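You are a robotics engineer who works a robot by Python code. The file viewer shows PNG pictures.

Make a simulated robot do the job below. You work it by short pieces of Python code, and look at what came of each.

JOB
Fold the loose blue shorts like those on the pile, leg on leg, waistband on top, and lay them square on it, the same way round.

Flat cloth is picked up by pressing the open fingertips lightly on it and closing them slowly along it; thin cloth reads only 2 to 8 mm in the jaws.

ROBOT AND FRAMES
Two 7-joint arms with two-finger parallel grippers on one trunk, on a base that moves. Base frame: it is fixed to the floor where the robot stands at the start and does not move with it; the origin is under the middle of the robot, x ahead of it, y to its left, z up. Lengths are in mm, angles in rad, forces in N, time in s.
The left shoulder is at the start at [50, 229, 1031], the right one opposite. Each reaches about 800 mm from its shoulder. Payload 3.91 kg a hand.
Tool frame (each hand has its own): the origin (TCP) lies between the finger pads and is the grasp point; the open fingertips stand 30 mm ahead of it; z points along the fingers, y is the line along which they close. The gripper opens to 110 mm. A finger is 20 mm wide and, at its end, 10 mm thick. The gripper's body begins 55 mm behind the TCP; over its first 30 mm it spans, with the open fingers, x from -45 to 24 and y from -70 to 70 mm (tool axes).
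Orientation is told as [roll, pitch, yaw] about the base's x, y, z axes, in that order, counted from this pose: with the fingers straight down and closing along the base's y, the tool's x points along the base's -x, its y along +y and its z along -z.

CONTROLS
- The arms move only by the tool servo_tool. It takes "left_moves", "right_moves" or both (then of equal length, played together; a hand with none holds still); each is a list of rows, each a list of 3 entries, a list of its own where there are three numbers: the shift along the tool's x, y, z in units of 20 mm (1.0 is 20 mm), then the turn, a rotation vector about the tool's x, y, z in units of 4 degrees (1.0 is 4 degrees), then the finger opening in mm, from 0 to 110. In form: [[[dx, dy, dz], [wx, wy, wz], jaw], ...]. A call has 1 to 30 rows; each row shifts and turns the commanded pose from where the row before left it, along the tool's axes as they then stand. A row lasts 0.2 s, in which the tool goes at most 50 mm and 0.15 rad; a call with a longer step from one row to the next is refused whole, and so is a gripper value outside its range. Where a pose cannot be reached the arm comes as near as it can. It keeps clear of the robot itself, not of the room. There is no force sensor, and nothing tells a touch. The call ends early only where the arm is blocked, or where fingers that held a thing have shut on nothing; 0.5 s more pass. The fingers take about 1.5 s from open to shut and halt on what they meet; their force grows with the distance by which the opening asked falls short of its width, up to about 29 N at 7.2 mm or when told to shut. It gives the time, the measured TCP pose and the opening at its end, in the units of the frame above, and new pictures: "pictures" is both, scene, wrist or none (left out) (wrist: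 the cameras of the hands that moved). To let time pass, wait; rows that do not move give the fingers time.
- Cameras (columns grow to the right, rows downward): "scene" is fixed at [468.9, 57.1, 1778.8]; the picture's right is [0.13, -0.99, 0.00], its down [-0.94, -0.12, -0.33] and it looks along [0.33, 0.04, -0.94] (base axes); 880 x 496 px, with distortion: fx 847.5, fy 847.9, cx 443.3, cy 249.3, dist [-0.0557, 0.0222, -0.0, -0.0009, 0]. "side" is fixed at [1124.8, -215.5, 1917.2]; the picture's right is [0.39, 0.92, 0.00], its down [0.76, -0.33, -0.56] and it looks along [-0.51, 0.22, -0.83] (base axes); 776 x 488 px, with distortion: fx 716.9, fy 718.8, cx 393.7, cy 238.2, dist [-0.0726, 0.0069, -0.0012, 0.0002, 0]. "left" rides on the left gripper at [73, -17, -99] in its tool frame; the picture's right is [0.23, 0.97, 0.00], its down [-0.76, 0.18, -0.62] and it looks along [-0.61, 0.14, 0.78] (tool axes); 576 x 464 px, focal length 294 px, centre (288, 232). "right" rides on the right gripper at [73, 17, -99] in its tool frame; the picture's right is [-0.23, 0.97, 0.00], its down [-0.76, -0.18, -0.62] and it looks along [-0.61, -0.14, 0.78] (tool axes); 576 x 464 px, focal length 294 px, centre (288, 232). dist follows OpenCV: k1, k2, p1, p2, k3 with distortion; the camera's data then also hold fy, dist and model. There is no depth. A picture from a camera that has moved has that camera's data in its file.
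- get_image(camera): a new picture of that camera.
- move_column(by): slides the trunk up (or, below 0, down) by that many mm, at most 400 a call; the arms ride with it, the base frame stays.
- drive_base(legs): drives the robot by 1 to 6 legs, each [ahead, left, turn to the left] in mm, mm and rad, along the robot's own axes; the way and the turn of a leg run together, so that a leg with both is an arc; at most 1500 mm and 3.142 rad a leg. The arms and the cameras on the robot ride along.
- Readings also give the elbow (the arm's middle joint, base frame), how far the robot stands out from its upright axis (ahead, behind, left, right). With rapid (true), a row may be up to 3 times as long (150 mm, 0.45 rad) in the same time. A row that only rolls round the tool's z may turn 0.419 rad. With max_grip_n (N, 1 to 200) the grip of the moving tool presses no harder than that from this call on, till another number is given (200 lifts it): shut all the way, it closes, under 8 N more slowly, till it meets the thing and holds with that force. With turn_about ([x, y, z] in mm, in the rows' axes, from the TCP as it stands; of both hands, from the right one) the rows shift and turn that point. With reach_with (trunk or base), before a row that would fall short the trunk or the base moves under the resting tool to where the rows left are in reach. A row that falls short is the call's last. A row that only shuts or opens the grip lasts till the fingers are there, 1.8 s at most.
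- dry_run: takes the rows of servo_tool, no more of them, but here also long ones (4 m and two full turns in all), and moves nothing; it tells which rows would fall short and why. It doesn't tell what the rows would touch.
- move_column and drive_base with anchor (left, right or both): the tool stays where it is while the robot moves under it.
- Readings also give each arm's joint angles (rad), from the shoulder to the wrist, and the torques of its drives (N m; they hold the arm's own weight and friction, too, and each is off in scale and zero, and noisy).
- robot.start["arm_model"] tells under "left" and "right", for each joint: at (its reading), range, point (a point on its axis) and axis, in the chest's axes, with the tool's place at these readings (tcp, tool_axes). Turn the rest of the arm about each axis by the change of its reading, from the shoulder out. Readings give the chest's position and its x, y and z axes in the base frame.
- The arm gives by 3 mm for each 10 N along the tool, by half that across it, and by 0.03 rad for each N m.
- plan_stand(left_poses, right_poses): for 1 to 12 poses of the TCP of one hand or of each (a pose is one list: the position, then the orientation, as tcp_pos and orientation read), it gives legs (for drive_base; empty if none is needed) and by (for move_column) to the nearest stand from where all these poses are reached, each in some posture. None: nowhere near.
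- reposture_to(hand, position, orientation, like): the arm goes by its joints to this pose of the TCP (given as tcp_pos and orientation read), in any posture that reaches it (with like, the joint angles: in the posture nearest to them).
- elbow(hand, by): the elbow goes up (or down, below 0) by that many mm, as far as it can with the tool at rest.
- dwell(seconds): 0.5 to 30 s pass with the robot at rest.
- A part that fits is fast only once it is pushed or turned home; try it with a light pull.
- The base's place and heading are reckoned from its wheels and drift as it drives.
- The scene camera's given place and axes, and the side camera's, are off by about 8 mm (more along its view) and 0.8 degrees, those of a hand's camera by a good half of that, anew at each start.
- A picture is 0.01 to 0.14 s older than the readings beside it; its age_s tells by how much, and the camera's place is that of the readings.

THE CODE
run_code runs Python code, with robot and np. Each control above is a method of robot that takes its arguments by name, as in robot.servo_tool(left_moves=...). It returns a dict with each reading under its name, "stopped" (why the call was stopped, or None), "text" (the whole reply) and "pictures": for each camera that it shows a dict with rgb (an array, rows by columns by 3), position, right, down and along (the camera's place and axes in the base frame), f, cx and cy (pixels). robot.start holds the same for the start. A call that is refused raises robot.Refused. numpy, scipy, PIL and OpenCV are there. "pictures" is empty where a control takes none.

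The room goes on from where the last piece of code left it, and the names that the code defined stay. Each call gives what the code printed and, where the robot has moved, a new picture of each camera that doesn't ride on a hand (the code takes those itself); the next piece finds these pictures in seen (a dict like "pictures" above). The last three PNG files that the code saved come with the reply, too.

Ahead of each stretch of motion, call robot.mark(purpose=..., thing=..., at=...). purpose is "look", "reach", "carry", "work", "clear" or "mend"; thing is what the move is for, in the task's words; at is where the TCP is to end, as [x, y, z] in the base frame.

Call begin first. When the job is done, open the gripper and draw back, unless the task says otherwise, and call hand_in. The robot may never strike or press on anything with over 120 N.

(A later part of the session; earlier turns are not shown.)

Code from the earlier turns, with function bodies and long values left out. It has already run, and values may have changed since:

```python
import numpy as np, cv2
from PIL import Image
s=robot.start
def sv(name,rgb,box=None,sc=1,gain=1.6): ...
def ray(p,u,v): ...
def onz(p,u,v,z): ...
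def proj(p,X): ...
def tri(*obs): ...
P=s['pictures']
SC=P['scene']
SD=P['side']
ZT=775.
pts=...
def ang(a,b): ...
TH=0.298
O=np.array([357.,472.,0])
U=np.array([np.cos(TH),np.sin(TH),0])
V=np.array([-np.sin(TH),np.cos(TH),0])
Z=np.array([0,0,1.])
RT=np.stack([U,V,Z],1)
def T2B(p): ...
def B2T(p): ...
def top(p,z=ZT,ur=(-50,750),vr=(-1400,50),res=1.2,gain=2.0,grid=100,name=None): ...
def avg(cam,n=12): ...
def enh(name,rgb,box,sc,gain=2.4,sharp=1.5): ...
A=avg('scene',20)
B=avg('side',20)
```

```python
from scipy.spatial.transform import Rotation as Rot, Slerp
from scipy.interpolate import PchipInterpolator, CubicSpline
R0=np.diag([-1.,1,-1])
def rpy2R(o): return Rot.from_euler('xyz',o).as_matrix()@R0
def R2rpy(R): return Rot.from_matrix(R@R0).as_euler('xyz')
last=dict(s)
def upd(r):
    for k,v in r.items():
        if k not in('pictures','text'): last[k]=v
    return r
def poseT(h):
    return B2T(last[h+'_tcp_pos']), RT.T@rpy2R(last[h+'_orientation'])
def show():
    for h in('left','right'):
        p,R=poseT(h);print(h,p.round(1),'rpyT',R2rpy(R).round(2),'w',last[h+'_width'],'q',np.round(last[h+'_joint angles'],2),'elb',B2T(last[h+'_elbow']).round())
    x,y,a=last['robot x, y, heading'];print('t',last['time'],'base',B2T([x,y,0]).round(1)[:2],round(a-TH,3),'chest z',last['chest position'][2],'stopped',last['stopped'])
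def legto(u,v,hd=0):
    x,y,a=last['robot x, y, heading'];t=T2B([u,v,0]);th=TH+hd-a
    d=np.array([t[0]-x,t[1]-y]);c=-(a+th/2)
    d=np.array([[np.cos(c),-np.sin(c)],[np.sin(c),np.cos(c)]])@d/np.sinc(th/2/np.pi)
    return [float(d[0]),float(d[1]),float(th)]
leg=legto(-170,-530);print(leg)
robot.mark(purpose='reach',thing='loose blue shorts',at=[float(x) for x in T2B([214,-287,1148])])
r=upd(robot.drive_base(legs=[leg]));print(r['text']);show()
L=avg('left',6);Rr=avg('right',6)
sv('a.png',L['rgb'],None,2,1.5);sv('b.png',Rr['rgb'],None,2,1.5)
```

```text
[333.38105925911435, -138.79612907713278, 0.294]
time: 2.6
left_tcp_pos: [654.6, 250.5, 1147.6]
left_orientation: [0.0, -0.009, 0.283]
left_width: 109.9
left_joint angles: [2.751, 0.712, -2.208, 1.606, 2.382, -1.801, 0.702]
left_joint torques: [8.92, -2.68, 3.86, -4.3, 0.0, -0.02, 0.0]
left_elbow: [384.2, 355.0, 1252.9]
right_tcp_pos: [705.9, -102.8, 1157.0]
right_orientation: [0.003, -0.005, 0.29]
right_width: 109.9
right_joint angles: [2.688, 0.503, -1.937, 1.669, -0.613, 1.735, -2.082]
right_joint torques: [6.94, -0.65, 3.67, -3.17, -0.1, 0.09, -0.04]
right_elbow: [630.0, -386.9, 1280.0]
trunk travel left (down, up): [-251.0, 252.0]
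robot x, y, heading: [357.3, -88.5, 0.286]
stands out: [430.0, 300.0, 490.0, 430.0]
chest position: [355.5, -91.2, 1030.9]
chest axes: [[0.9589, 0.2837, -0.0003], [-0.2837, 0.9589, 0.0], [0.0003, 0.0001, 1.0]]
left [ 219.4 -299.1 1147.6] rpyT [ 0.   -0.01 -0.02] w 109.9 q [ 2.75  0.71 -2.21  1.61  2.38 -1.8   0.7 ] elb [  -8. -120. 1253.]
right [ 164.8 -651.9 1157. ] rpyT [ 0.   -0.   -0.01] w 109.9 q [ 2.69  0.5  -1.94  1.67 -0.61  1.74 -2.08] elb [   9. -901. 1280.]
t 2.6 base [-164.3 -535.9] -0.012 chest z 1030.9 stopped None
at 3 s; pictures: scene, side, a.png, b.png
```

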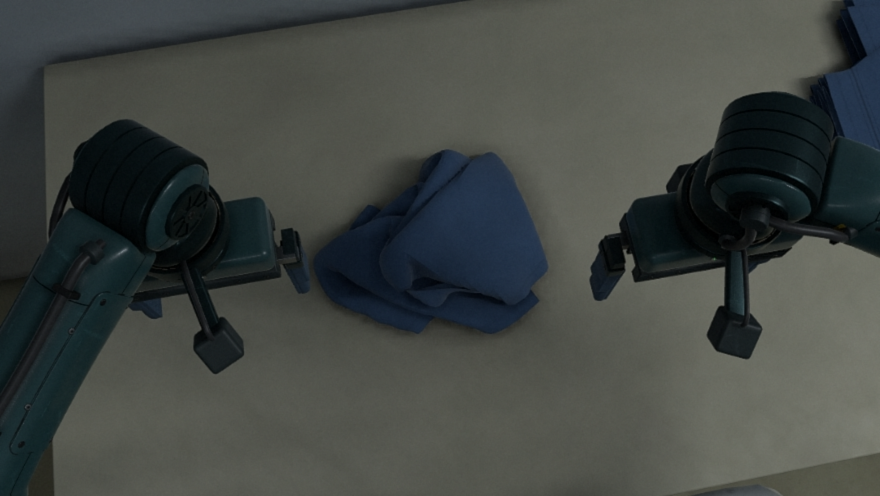

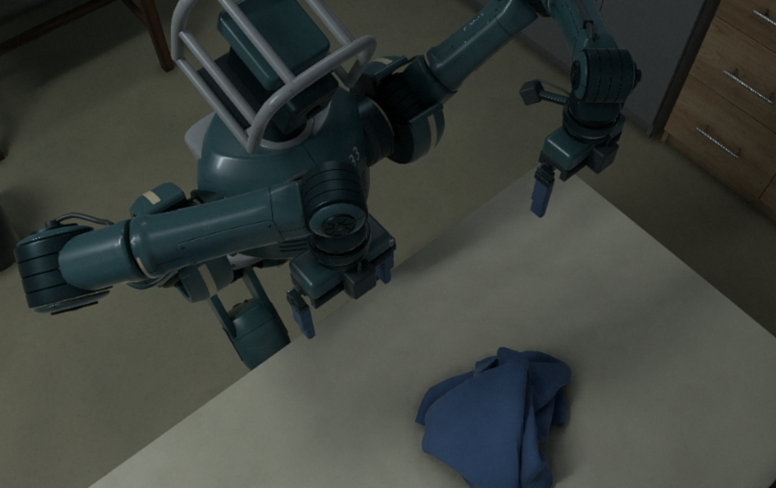

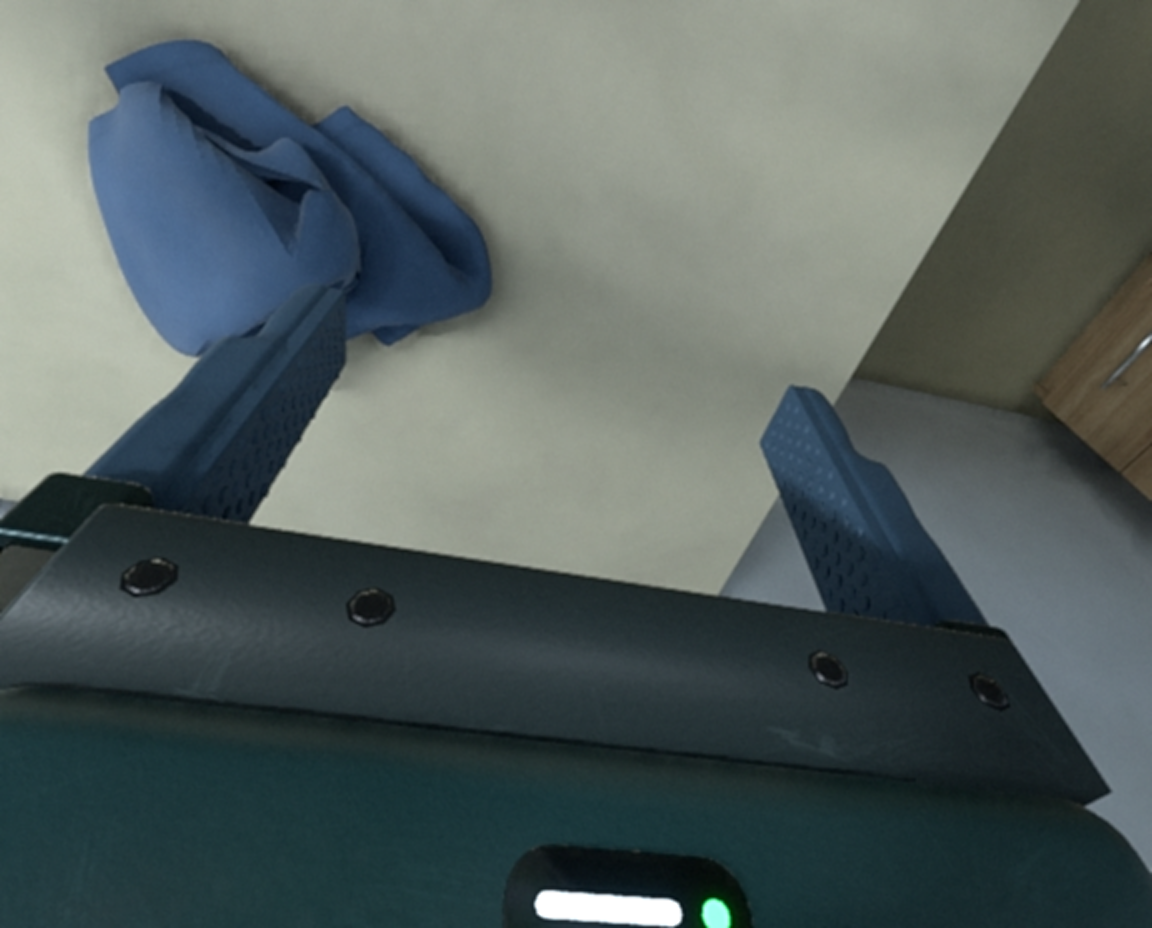

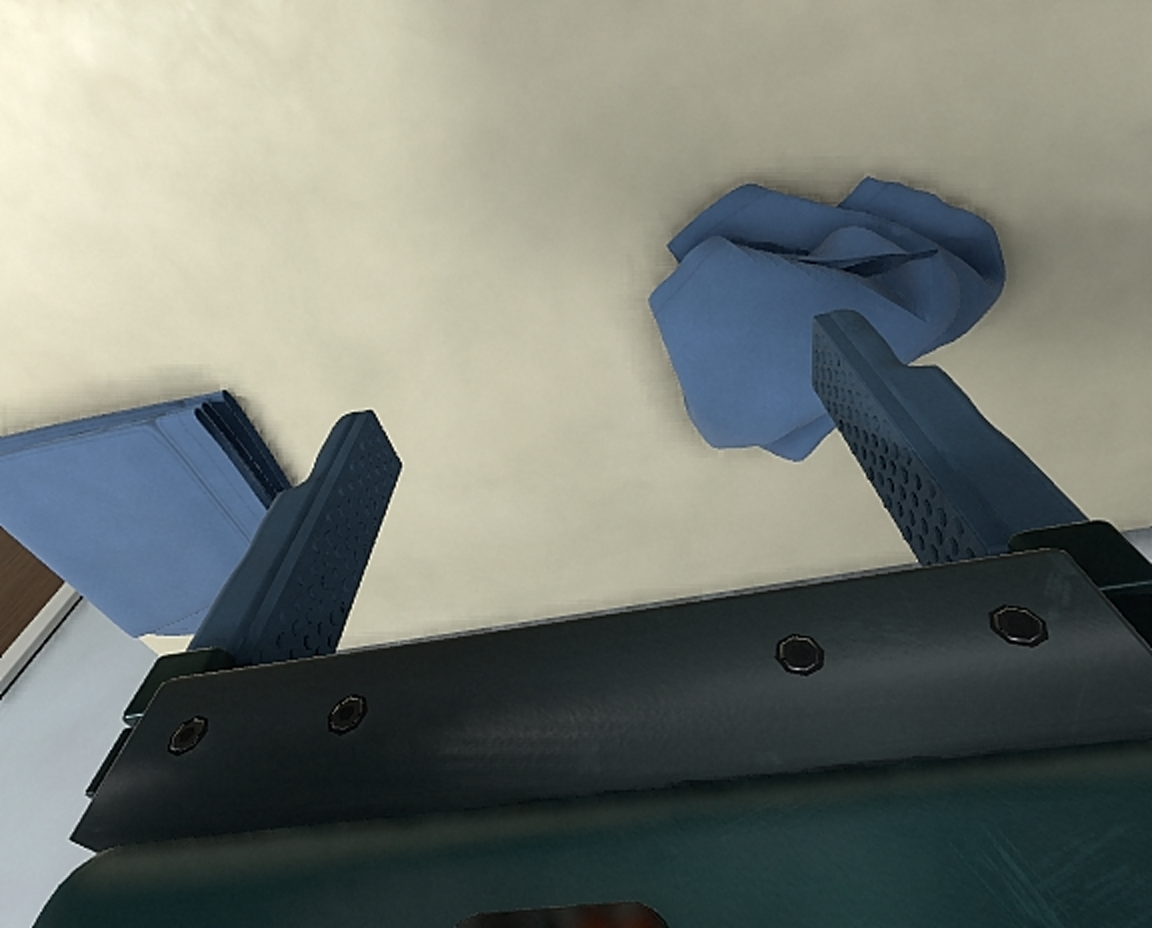

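```python
S2=avg('scene',6);D2=avg('side',6)
print('c1',tri((A,290+997/4,120+722/4),(B,380+141/4,320+405/4),(Rr,667/2,245/2),(L,105/2,68/2)))
print('c1 hands',B2T(tri((Rr,667/2,245/2),(L,105/2,68/2))[0]),B2T(tri((A,290+997/4,120+722/4),(B,380+141/4,320+405/4))[0]))
print('c2 hands',B2T(tri((Rr,868/2,177/2),(L,347/2,106/2))[0]),B2T(tri((A,300+592/5,135+992/5),(B,400+458/6,335+160/6))[0]))
print('wb',B2T(onz(L,389/2,346/2,778)),B2T(tri((A,300+345/5,135+348/5),(B,400+992/6,335+530/6))[0]))
print('pile top near corner',B2T(tri((A,780+445/5,1043/5),(Rr,195/2,409/2))[0]),tri((A,780+445/5,1043/5),(Rr,195/2,409/2))[1])
print('pile bottom near corner',B2T(tri((A,780+342/5,1087/5),(Rr,226/2,391/2))[0]))
top(Rr,z=815,ur=(200,700),vr=(-1450,-900),res=0.6,gain=1.5,grid=50,name='a.png')
top(A,z=815,ur=(200,700),vr=(-1450,-900),res=0.6,gain=2.2,grid=50,name='b.png')
enh('c.png',Rr['rgb'],(0,180,160,335),6,1.5,1.0)
```

```text
c1 (array([770.7, -25.3, 797.5]), [8.2, 1.5, 6.6, 2.3])
c1 hands [ 251.36723041 -598.79519493  800.4       ] [ 246.8873639  -593.96706941  782.3       ]
c2 hands [ 240.13281794 -450.7726697   795.8       ] [ 233.37171384 -441.79171923  775.        ]
wb [ 420.99747189 -424.15654453  778.        ] [ 409.52654602 -407.08256915  777.4       ]
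pile top near corner [ 272.15674002 -991.9261862   857.8       ] [2.2, 2.2]
pile bottom near corner [ 272.47224504 -975.91305232  835.8       ]
code4:23: RuntimeWarning: invalid value encountered in power
  a=np.clip(255*(a/255.*gain)**0.9,0,255).astype(np.uint8).copy()
code4:23: RuntimeWarning: invalid value encountered in cast
  a=np.clip(255*(a/255.*gain)**0.9,0,255).astype(np.uint8).copy()
at 3 s; pictures: a.png, b.png, c.png
```

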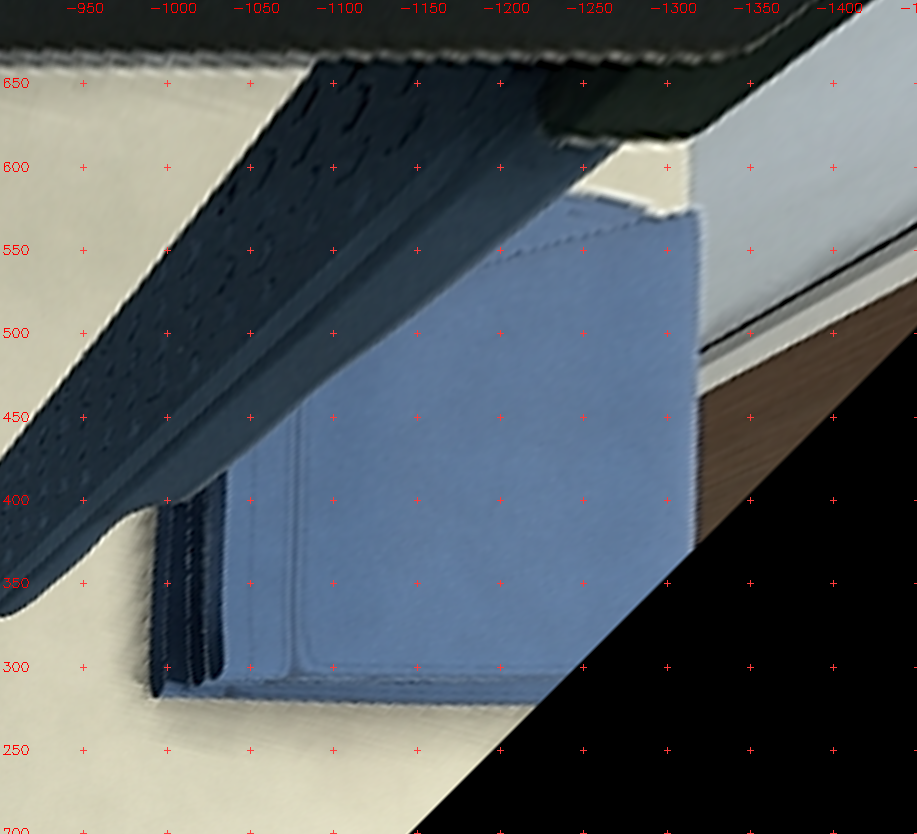

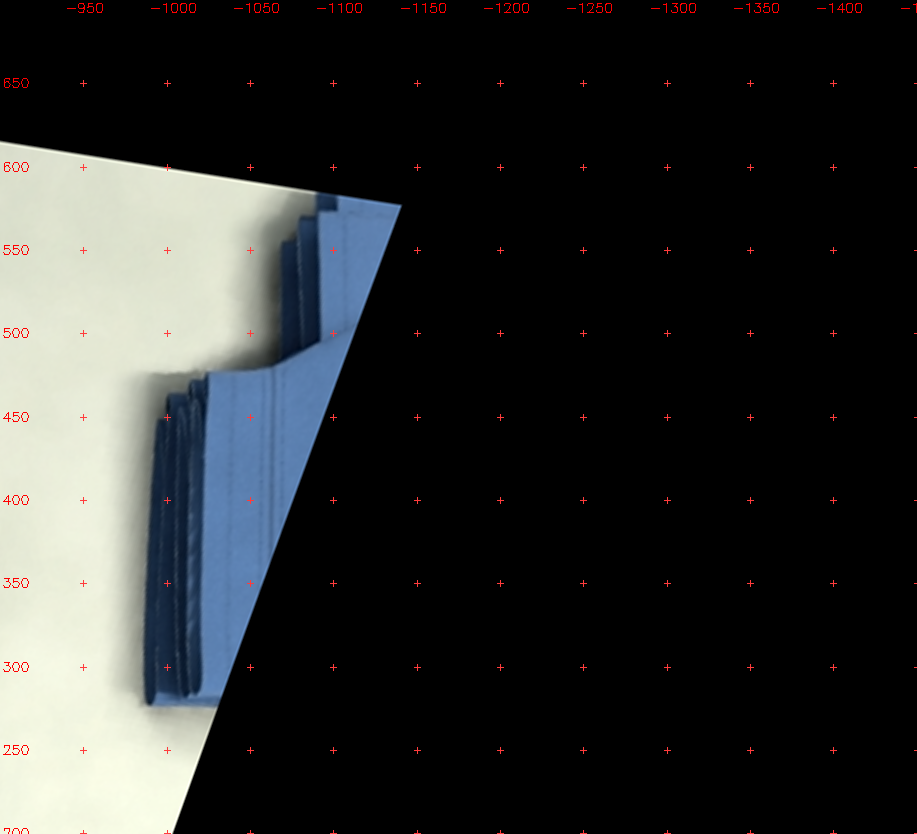

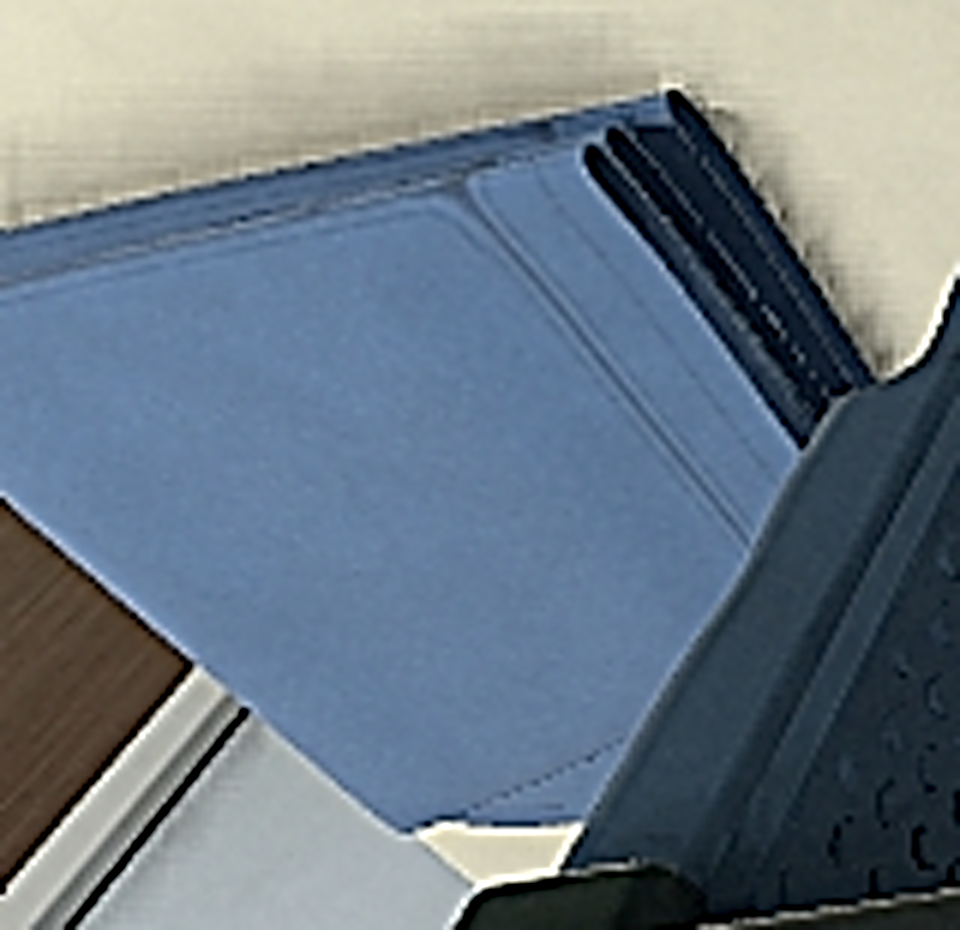

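```python
import warnings;warnings.filterwarnings('ignore')
def tipcorners(h,sgn,st=None):
    st=st or last
    p=np.array(st[h+'_tcp_pos']);R=rpy2R(st[h+'_orientation']);w=st[h+'_width']/2
    return np.array([p+R@np.array([x,sgn*y,30]) for x,y in[(10,w),(10,w+10),(-10,w+10),(-10,w)]])
def crop(p,c,half=22,sc=10,gain=3,polys=()):
    x0,y0=int(c[0]-half),int(c[1]-half)
    M=np.array([[sc,0,-(x0)*sc],[0,sc,-(y0)*sc]],float)
    a=cv2.warpAffine(p['rgb'].astype(np.float32),M,(2*half*sc,2*half*sc),flags=cv2.INTER_CUBIC)
    a=np.clip(255*(np.clip(a,0,None)/255*gain)**0.85,0,255).astype(np.uint8).copy()
    for q in polys:
        cv2.polylines(a,[((q-[x0,y0])*sc).astype(np.int32)],True,(255,0,0),1)
    cv2.putText(a,f'{x0},{y0}',(3,14),0,0.5,(255,255,0),1)
    return a
rows=[]
for p in(S2,D2):
    row=[]
    for h,sg in(('left',1),('left',-1),('right',1),('right',-1)):
        q=proj(p,tipcorners(h,sg));row.append(crop(p,q.mean(0),18,10,3.5,[q]))
    rows.append(np.hstack(row))
Image.fromarray(np.vstack(rows)).save('a.png')
st1=dict(last)
```

```text
at 3 s; pictures: a.png
```

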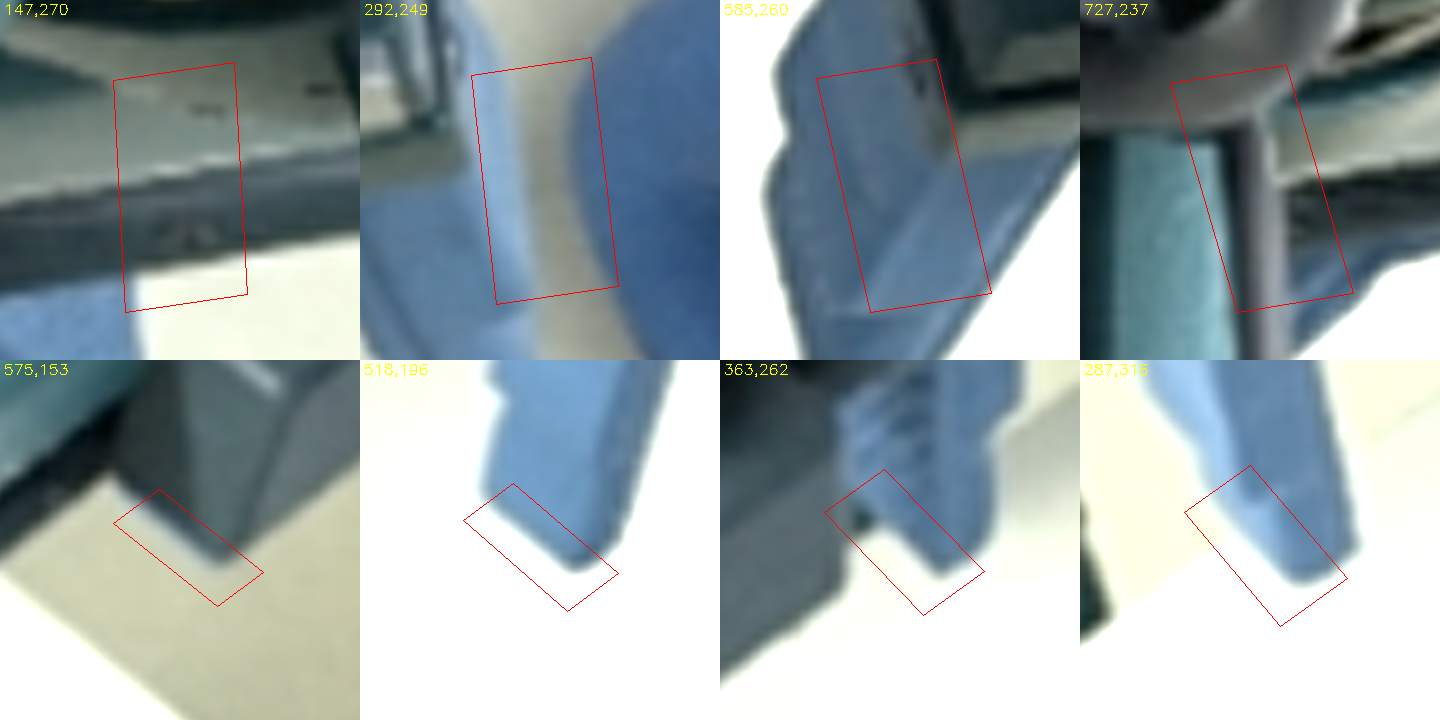

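```python
L0=P['left'];R0c=P['right'];L1=L;R1=Rr
IM={'S':A,'D':B,'L0':L0,'R0':R0c,'L1':L1,'R1':R1}
G={'S':2.2,'D':2.0,'L0':1.5,'R0':1.5,'L1':1.5,'R1':1.5}
items=[('S',539,300),('D',415,421),('R0',371,271),('L1',53,34),('R1',334,123),
('S',418,333),('D',476,362),('L0',190,230),('L1',173,53),('R1',434,89),
('S',369,205),('D',565,423),('L1',194,173),('D',551,156),('L0',445,84),('S',44,66),('R0',62,313),('R1',98,204),('S',869,208),('L0',149,226)]
t=[crop(IM[k],(u,v),12,10,G[k]) for k,u,v in items]
for a in t:
    for i in range(0,240,50): cv2.line(a,(i,236),(i,239),(255,0,0),1);cv2.line(a,(236,i),(239,i),(255,0,0),1)
    cv2.drawMarker(a,(120,120),(255,0,0),0,8,1)
Image.fromarray(np.vstack([np.hstack(t[i:i+5]) for i in range(0,20,5)])).save('a.png')
rows=[]
for p,h in((L1,'left'),(R1,'right')):
    row=[]
    for sg in(1,-1):
        q=proj(p,tipcorners(h,sg));row.append(crop(p,q.mean(0),35,7,2.5,[q]));print(h,sg,q.round(1).tolist())
    rows.append(np.hstack(row))
Image.fromarray(np.vstack(rows)).save('b.png')
```

```text
left 1 [[397.9, 192.4], [415.9, 196.2], [398.2, 226.5], [381.4, 223.2]]
left -1 [[174.7, 144.7], [151.8, 139.8], [154.0, 178.7], [175.0, 182.8]]
right 1 [[399.2, 147.0], [422.0, 142.1], [420.0, 180.6], [399.1, 184.7]]
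right -1 [[177.0, 194.3], [159.1, 198.1], [176.9, 228.2], [193.6, 224.9]]
at 3 s; pictures: a.png, b.png
```

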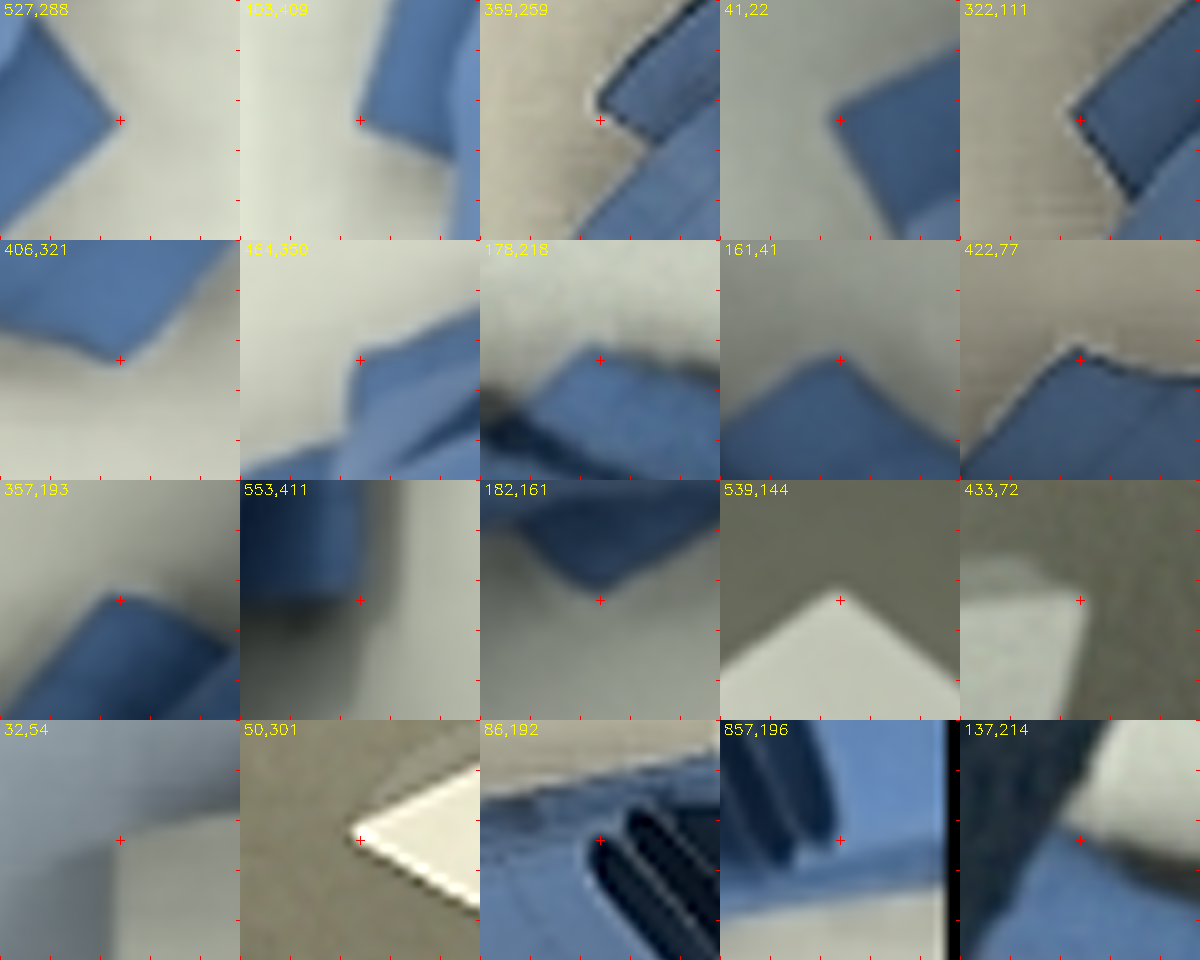

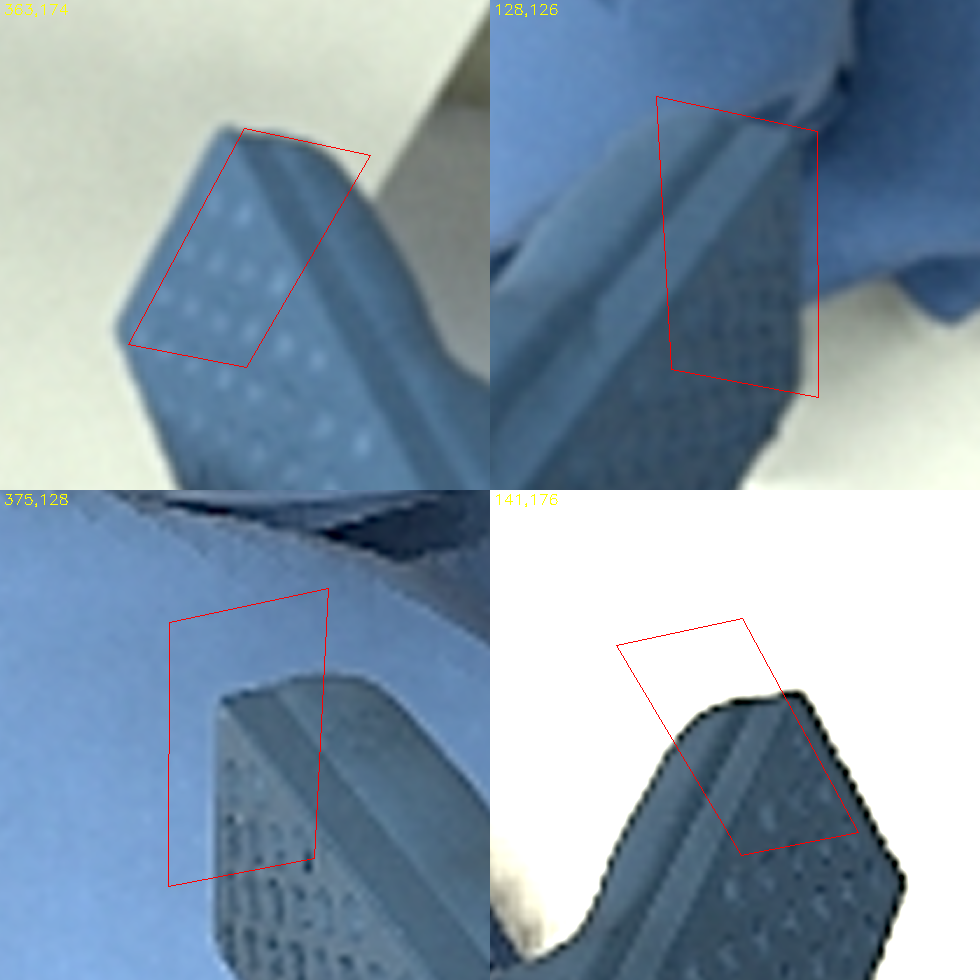

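```python
from scipy.optimize import least_squares
CAMP={'left':np.array([73.,-17,-99]),'right':np.array([73.,17,-99])}
def axes(p): return np.stack([p['right'],p['down'],p['along']],1)
def corr(p,c,od=None):
    # c: 3 shifts (camera axes), 3 rot (camera axes); od: odometry correction
    q=dict(p);Ax=axes(p);q['position']=np.array(p['position'])+Ax@c[:3];Ax=Ax@Rot.from_rotvec(c[3:6]).as_matrix()
    if od is not None:
        Rz=Rot.from_rotvec([0,0,od[2]]).as_matrix();cen=np.array([od[3],od[4],0]) if len(od)>3 else np.zeros(3)
        q['position']=Rz@(q['position']-cen)+cen+[od[0],od[1],0];Ax=Rz@Ax
    q['right'],q['down'],q['along']=Ax.T;return q
camof={'S':'scene','D':'side','L0':'left','L1':'left','R0':'right','R1':'right'}
OBS=[('c1','S',538.8,300.2),('c1','D',414.5,421.5),('c1','R0',370.3,270),('c1','L1',51.6,33.5),('c1','R1',332.6,122.2),
('c2','S',418.3,333.8),('c2','D',475.3,361.8),('c2','L0',189,228.5),('c2','L1',173,52),('c2','R1',433.6,87.4),
('wb','S',368.5,204),('wb','D',565,423),('wb','L1',194,172.6),
('NL','D',551,154.8),('NL','L0',446,83.3),('FL','S',43.3,66),('NR','R0',61.3,312),('pt','R1',96.5,204),('pt','S',868.8,208.8)]
FT={'left':[((9,55,30),(395.3,192)),((-9,55,30),(379.6,221.1)),((9,-55,30),(172.3,145.3)),((-9,-55,30),(172.6,179.6))],
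'right':[((9,55,30),(406.1,158)),((-9,55,30),(405.7,192.3)),((9,-55,30),(185.6,204.6)),((-9,-55,30),(200.6,232.1))]}
def toolpt(st,h,x): return np.array(st[h+'_tcp_pos'])+rpy2R(st[h+'_orientation'])@np.array(x,float)
KNOWN=[('D',toolpt(st1,'left',(-9,-64,30)),(539.3,217.5),1.0),('D',toolpt(st1,'right',(-9,64,30)),(385.2,283.8),1.0),('D',toolpt(st1,'right',(-9,-64,30)),(308.5,339),1.0),
('S',toolpt(st1,'left',(9,-64,30)),(309,281),3),('S',toolpt(st1,'right',(9,64,30)),(595,291.5),3)]
# table edge points (subpixel) near predicted edges
def edgepts(p,a,b,n=12,wd=14,okf=None):
    g=p['rgb'].astype(np.float32).mean(2);out=[]
    for t in np.linspace(0,1,n):
        X=np.array(a)*(1-t)+np.array(b)*t;dX=(np.array(b)-a)/100
        q,q2=proj(p,[T2B(X),T2B(X+dX)]);d=(q2-q)/np.linalg.norm(q2-q);nn=np.array([-d[1],d[0]])
        if not(wd<q[0]<g.shape[1]-wd and 3<q[1]<g.shape[0]-3): continue
        ss=np.arange(-wd,wd+.01,.25);prof=0
        for k in range(-3,4):
            Q=q+k*d+ss[:,None]*nn;prof=prof+cv2.remap(g,Q[:,0:1].astype(np.float32),Q[:,1:2].astype(np.float32),cv2.INTER_LINEAR,borderMode=cv2.BORDER_REPLICATE)[:,0]
        gr=np.abs(np.gradient(cv2.GaussianBlur(prof[:,None],(0,0),3)[:,0]));i=gr.argmax()
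        out.append(q+ss[i]*nn)
    return out
EDG=[]
for k,e,a,b in[('S','left',(130,0,775),(370,0,775)),('S','left',(430,0,775),(680,0,775)),('S','far',(697,-20,775),(697,-480,775)),('S','near',(0,-760,775),(0,-930,775)),
('D','near',(0,-30,775),(0,-1000,775)),('D','left',(30,0,775),(500,0,775)),('L0','near',(0,-30,775),(0,-800,775)),('L0','left',(30,0,775),(200,0,775)),('R0','near',(0,-150,775),(0,-800,775)),('L1','left',(170,0,775),(380,0,775))]:
    for q in edgepts(IM[k],a,b,6): EDG.append((k,e,q))
names=sorted({o[0] for o in OBS});X0={}
for n in names:
    ob=[(IM[k],u,v) for m,k,u,v in OBS if m==n];X0[n]=tri(*ob)[0] if len(ob)>1 else onz(*ob[0],775)
CN=['scene','side','left','right']
def unpack(x):
    C={n:x[6*i:6*i+6] for i,n in enumerate(CN)};od=x[24:27];tb=x[27:32];off={'left':x[32:35],'right':x[35:38]}
    return C,od,tb,off,{n:x[38+3*i:41+3*i] for i,n in enumerate(names)}
def res(x,verbose=False):
    C,od,tb,off,X=unpack(x);r=[]
    cams={k:corr(IM[k],C[camof[k]],od if k in('L0','R0') else None) for k in IM}
    for k in('L0','L1','R0','R1'): cams[k]['position']=cams[k]['position']+off[camof[k]]
    for n,k,u,v in OBS:
        e=proj(cams[k],X[n])[0]-[u,v];r+=list(e/0.6)
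        if verbose:print(n,k,e.round(1))
    for h,k in(('left','L1'),('right','R1')):
        for t,q in FT[h]:
            e=proj(cams[k],toolpt(st1,h,t)+off[h])[0]-q;r+=list(e/1.0)
            if verbose:print(h,e.round(1))
    for k,Xk,q,sg in KNOWN:
        h='left' if B2T(Xk)[1]>-500 else 'right'
        e=proj(cams[k],Xk+off[h])[0]-q;r+=list(e/sg)
        if verbose:print('known',k,e.round(1))
    z,th,u0,v0,dep=tb;Ux=np.array([np.cos(th),np.sin(th),0]);Vx=np.array([-np.sin(th),np.cos(th),0])
    def uv(Y): return (Y-O)@Ux-u0,(Y-O)@Vx-v0
    ee=[]
    for k,e,q in EDG:
        a,b=uv(onz(cams[k],*q,z));ee.append({'left':b,'near':a,'far':a-dep}[e]/1.5)
    r+=ee
    if verbose:print(np.round(ee,1))
    r+=[X['NL'][2]-z,X['FL'][2]-z,X['NR'][2]-z,*uv(X['NL']),uv(X['FL'])[0]-dep,uv(X['FL'])[1],uv(X['NR'])[0]]
    for n in CN:
        f=1 if n in('scene','side') else .55
        r+=list(C[n][:3]/(np.array([5,5,8])*f))+list(C[n][3:]/(0.009*f))
    r+=list(od/[6,6,0.008])+list(off['left']/2.2)+list(off['right']/2.2)
    return np.array(r)
x0=np.r_[np.zeros(27),775,TH,0,0,700,np.zeros(6),np.concatenate([X0[n] for n in names])]
sol=least_squares(res,x0,loss='soft_l1',x_scale='jac');res(sol.x,True)
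CC,od,tb,off,XX=unpack(sol.x)
sd=np.sqrt(np.diag(np.linalg.inv(sol.jac.T@sol.jac)))
print({k:v.round(4) for k,v in CC.items()},od,tb,sd[27:32],off,{k:B2T(v).round(1) for k,v in XX.items()})
```

```text
c1 S [0.1 0. ]
c1 D [-0.2  0.1]
c1 R0 [-0.   0.2]
c1 L1 [0.  0.1]
c1 R1 [ 0.4 -0.2]
c2 S [ 0.  -0.4]
c2 D [ 0.3 -0. ]
c2 L0 [-0.   0.1]
c2 L1 [ 0.1 -0.5]
c2 R1 [-0.1 -0.1]
wb S [-0.1  0.1]
wb D [-0.3  0.1]
wb L1 [0.  0.3]
NL D [-0.1 -0.1]
NL L0 [ 0.  -0.1]
FL S [ 0.1 -0.2]
NR R0 [-0.  -0.1]
pt R1 [-0.1 -0.1]
pt S [-0.1 -0.1]
left [-0.5  1.1]
left [ 0.4 -0.3]
left [ 0.  -0.2]
left [-0.  -0.1]
right [-0.1  0.4]
right [-0.1 -0.9]
right [0.2 0.5]
right [-0.4 -0.3]
known D [-0.2  0. ]
known D [ 3.3 -2.6]
known D [-0.6  0.5]
known S [-1.   4.4]
known S [0.5 3.4]
[-0.3 -0.2 -0.1 -0.  -0.1  0.2  0.  -0.1  0.1 -0.   0.1  0.2  0.3  0.3
  0.1  0.1 -0.1 -0.1  0.1  0.1 -0.1  0.1  0.   0.  -0.2  0.  -0.  -0.1
 -0.  -0.2 -0.1 -0.1 -0.1 -0.1 -0.   0.   0.1  0.1  0.1  0.  -0.   0.2
 -0.1 -0.1  0.1  0.  -0.1  0.  -0.2 -0.3  0.  -0.1  0.5  0.2  0.2 -0.1
 -0.2 -0.6]
{'scene': array([-0.5772,  0.8288,  1.6179,  0.0093,  0.0094,  0.0119]), 'side': array([-1.0420e-01, -2.3380e-01, -4.9688e+00, -3.4000e-03, -7.0000e-04,
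        1.1000e-03]), 'left': array([ 3.829e-01,  6.083e-01, -5.730e-02, -1.000e-04,  4.800e-03,
       -1.400e-03]), 'right': array([-3.6451e+00, -3.7719e+00, -1.1459e+00,  3.6000e-03, -5.0000e-04,
        4.5000e-03])} [ 6.84502924e+00 -7.13266756e+00 -4.26002376e-04] [ 7.79880123e+02  2.92088971e-01  4.51286660e+00 -6.10954554e+00
  7.01113952e+02] [3.73349976e+00 3.42369693e-03 2.77077590e+00 4.08145724e+00
 4.82676838e+00] {'left': array([-0.30302572,  0.86282758,  0.25829702]), 'right': array([ 0.30392735, -0.8905085 , -0.38650479])} {'FL': array([705.3, -10. , 779.8]), 'NL': array([  4.7,  -6.1, 779.9]), 'NR': array([   -3.4, -1353.4,   779.9]), 'c1': array([ 251.4, -602.1,  789.7]), 'c2': array([ 238.8, -450.9,  785. ]), 'pt': array([  285.4, -1034.2,   810.4]), 'wb': array([ 413.7, -418.1,  791.6])}
at 3 s; pictures: none, as the robot has not moved
```

```python
O=O+np.array([np.cos(tb[1]),np.sin(tb[1]),0])*tb[2]+np.array([-np.sin(tb[1]),np.cos(tb[1]),0])*tb[3]
TH=float(tb[1]);U=np.array([np.cos(TH),np.sin(TH),0]);V=np.array([-np.sin(TH),np.cos(TH),0]);RT=np.stack([U,V,Z],1);ZT=780.
def cam(name,n=4): return corr(avg(name,n),CC[name])
Ac=corr(A,CC['scene']);Bc=corr(B,CC['side']);L1c=corr(L1,CC['left']);R1c=corr(R1,CC['right'])
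_top=top
def top(p,z=None,**k):
    q=dict(p);q['rgb']=np.clip(p['rgb'],0,255).astype(np.uint8);return _top(q,ZT if z is None else z,**k)
a=top(Ac,788,ur=(300,500),vr=(-520,-320),res=0.3,gain=3.2,grid=20)
b=top(Bc,788,ur=(300,500),vr=(-520,-320),res=0.3,gain=3.0,grid=20)
Image.fromarray(np.hstack([a,b])).save('a.png')
enh('b.png',B['rgb'],(520,370,590,460),12,3.0,1.5)
show();print(B2T(XX['wb']),B2T(XX['pt']))
```

```text
left [ 216.7 -291.7 1147.6] rpyT [-0.   -0.01 -0.01] w 109.9 q [ 2.75  0.71 -2.21  1.61  2.38 -1.8   0.7 ] elb [ -12. -114. 1253.]
right [ 164.1 -644.8 1157. ] rpyT [ 0. -0. -0.] w 109.9 q [ 2.69  0.5  -1.94  1.67 -0.61  1.74 -2.08] elb [  10. -895. 1280.]
t 2.6 base [-165.6 -530.7] -0.006 chest z 1030.9 stopped None
[ 411.62136908 -409.53559371  791.5649273 ] [  286.98929648 -1026.38147578   810.44699499]
at 3 s; pictures: a.png, b.png
```

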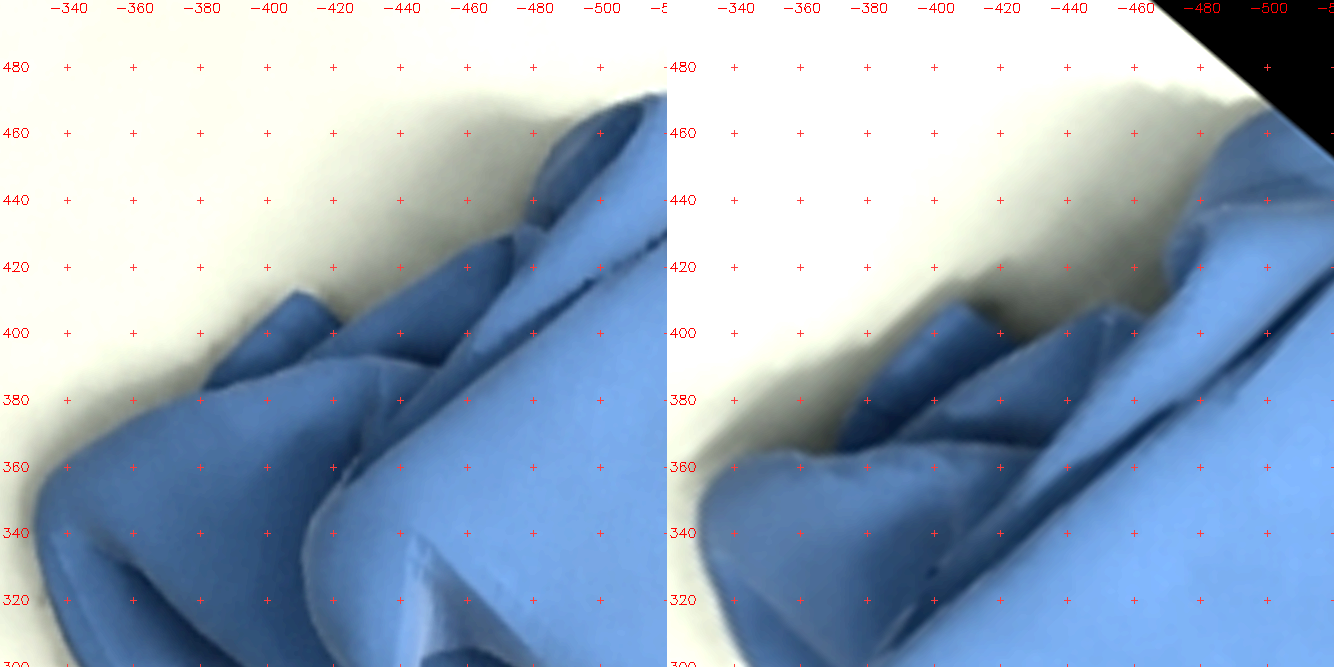

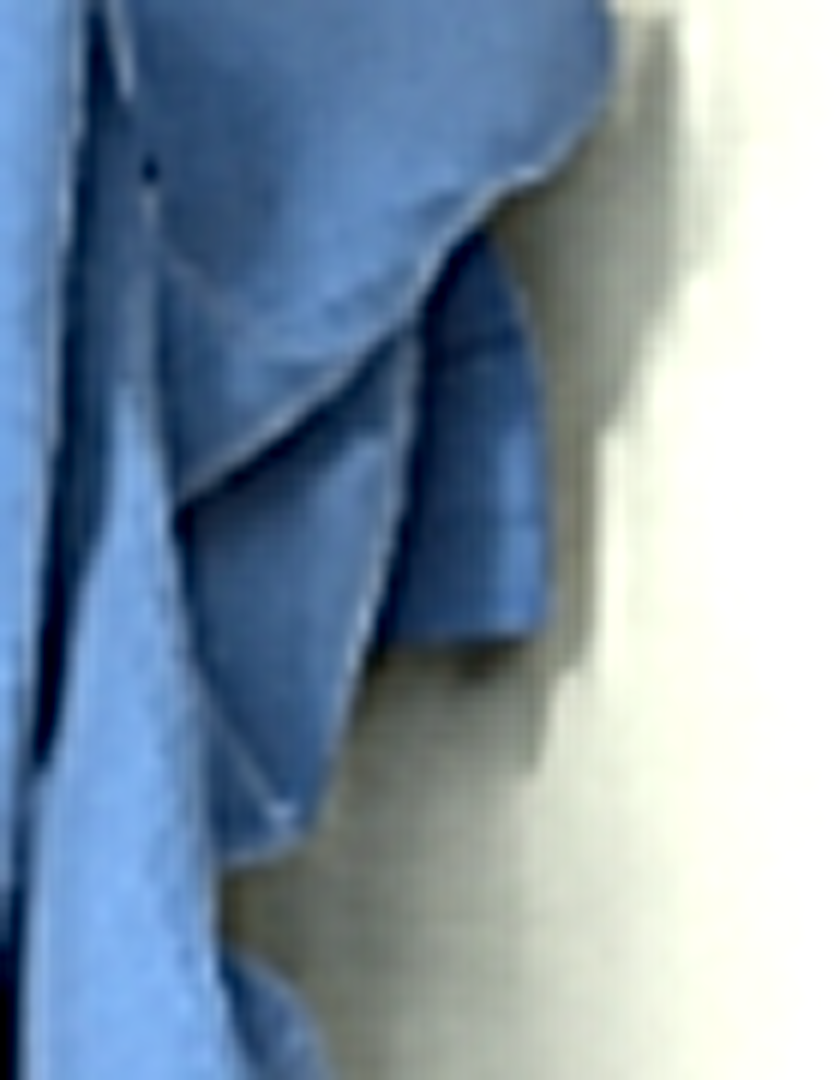

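```python
D=np.pi/180
def ori(yaw=0,pitch=0,roll=0): return Rot.from_euler('xyz',[roll*D,pitch*D,yaw*D]).as_matrix()@R0
CMD={h:[*poseT(h),110.] for h in('left','right')}
def sync(h=None):
    for k in([h] if h else('left','right')):
        p,R=poseT(k);CMD[k][0]=p;CMD[k][1]=R
def ease(n,e=0.25):
    t=np.linspace(0,1,401);v=np.minimum(1,np.minimum(t,1-t)/max(e,1e-6)*0.85+0.15);c=np.r_[0,np.cumsum((v[1:]+v[:-1])/2)];c/=c[-1]
    return np.interp(np.linspace(0,1,n+1),t,c)
def curve(h,wps,ts=None):
    # wps: list of (pos,R or None,jaw or None)
    ps=[CMD[h][0]];Rs=[CMD[h][1]];js=[CMD[h][2]]
    for w in wps:
        w=list(w)+[None]*(3-len(w))
        ps.append(np.array(w[0],float) if w[0] is not None else ps[-1]);Rs.append(w[1] if w[1] is not None else Rs[-1]);js.append(w[2] if w[2] is not None else js[-1])
    ps=np.array(ps);rr=Rot.from_matrix(np.array(Rs))
    if ts is None:
        d=[max(np.linalg.norm(ps[i+1]-ps[i])/45,(rr[i].inv()*rr[i+1]).magnitude()/0.14,0.3) for i in range(len(wps))];ts=np.cumsum(d)
    ts=np.r_[0,ts]/ts[-1]
    f=PchipInterpolator(ts,ps);sl=Slerp(ts,rr)
    return lambda t:(f(t),sl(np.clip(t,0,1)).as_matrix(),np.interp(t,ts,js))
def torows(h,fn,n,e):
    tt=ease(n,e);p,R,j=fn(tt);rows=[]
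    for i in range(n):
        d=R[i].T@(p[i+1]-p[i]);w=Rot.from_matrix(R[i].T@R[i+1]).as_rotvec()
        rows.append([[float(x) for x in d/20],[float(x) for x in w/(4*D)],float(round(j[i+1],1))])
    return rows,[p[-1],R[-1],float(j[-1])]
def plan(left=None,right=None,n=None,vmax=46,wmax=0.14,ts=None,e=0.25):
    fns={h:(w if callable(w) else curve(h,w,ts)) for h,w in(('left',left),('right',right)) if w is not None}
    for m in range(n or 1,200):
        out={h:torows(h,f,m,e) for h,f in fns.items()}
        if all(np.linalg.norm(r[0])*20<=vmax and np.linalg.norm(r[1])*4*D<=wmax for o in out.values() for r in o[0]): break
    return out
def dry(**k):
    out=plan(**k);print('rows',len(list(out.values())[0][0]))
    print(robot.dry_run(**{h+'_moves':o[0] for h,o in out.items()})['text'])
def go(pictures=None,extra={},quiet=False,**k):
    out=plan(**k);n=len(list(out.values())[0][0]);assert n<=30,n
    kw={h+'_moves':o[0] for h,o in out.items()};kw.update(extra)
    if pictures:kw['pictures']=pictures
    r=upd(robot.servo_tool(**kw))
    for h,o in out.items(): CMD[h]=o[1]
    if not quiet:
        print('rows',n);show()
        for h in out: print(h,'err',(poseT(h)[0]-CMD[h][0]).round(1),'tq',last[h+'_joint torques'])
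    if r['stopped']: print('STOPPED',r['text']);sync()
    return r
def mark(purpose,thing,at): robot.mark(purpose=purpose,thing=thing,at=[float(round(x,1)) for x in T2B(at)])
dry(left=[((330,-330,1060),ori(-70,-5),80),((415,-382,905),ori(-134,-12),56)])
dry(left=[((330,-330,1060),ori(-70,-5),80),((415,-382,905),ori(-134,-12),56),((386,-400,811),ori(-134,0),56)])
```

```text
rows 22
every row is in reach
rows 25
every row is in reach
at 3 s; pictures: scene, side
```

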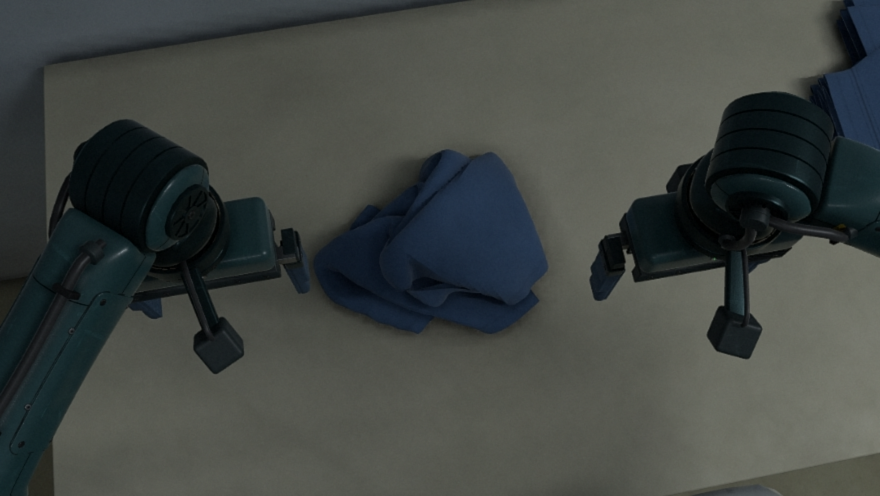

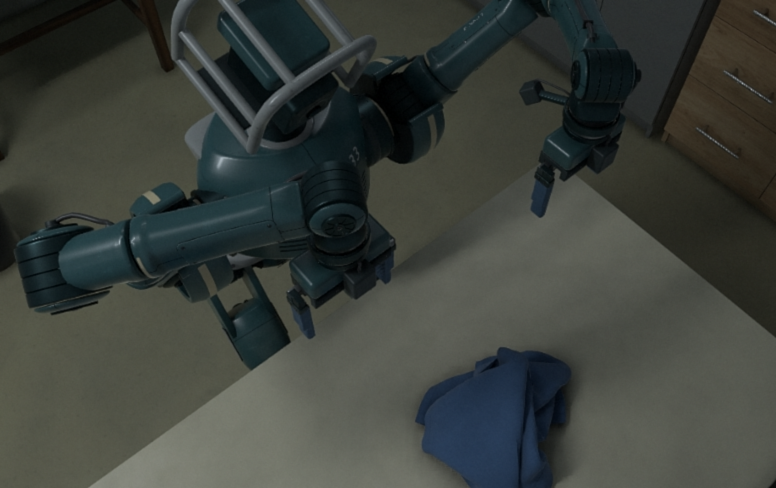

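```python
mark('reach','waistband of the loose blue shorts',(386,-400,811))
go(left=[((330,-330,1060),ori(-70,-5),80),((410,-384,895),ori(-134,-10),56)],e=0.15)
L2=cam('left',8);st2=dict(last)
enh('a.png',L2['rgb'],(0,0,576,320),2.4,1.6,1.0)
```

```text
rows 20
left [ 410.  -384.   894.7] rpyT [-0.   -0.17 -2.34] w 56.8 q [ 1.79  0.37 -1.84  0.99  2.01 -1.56 -1.75] elb [ 174. -210. 1090.]
right [ 164.3 -645.1 1157.2] rpyT [ 0. -0. -0.] w 109.9 q [ 2.69  0.5  -1.94  1.67 -0.61  1.74 -2.08] elb [  10. -895. 1280.]
t 6.9 base [-165.2 -531. ] -0.006 chest z 1030.7 stopped None
left err [ 0.   0.  -0.3] tq [17.55, 0.16, 4.01, -1.54, 0.11, 0.12, 0.08]
at 7 s; pictures: scene, side, a.png
```

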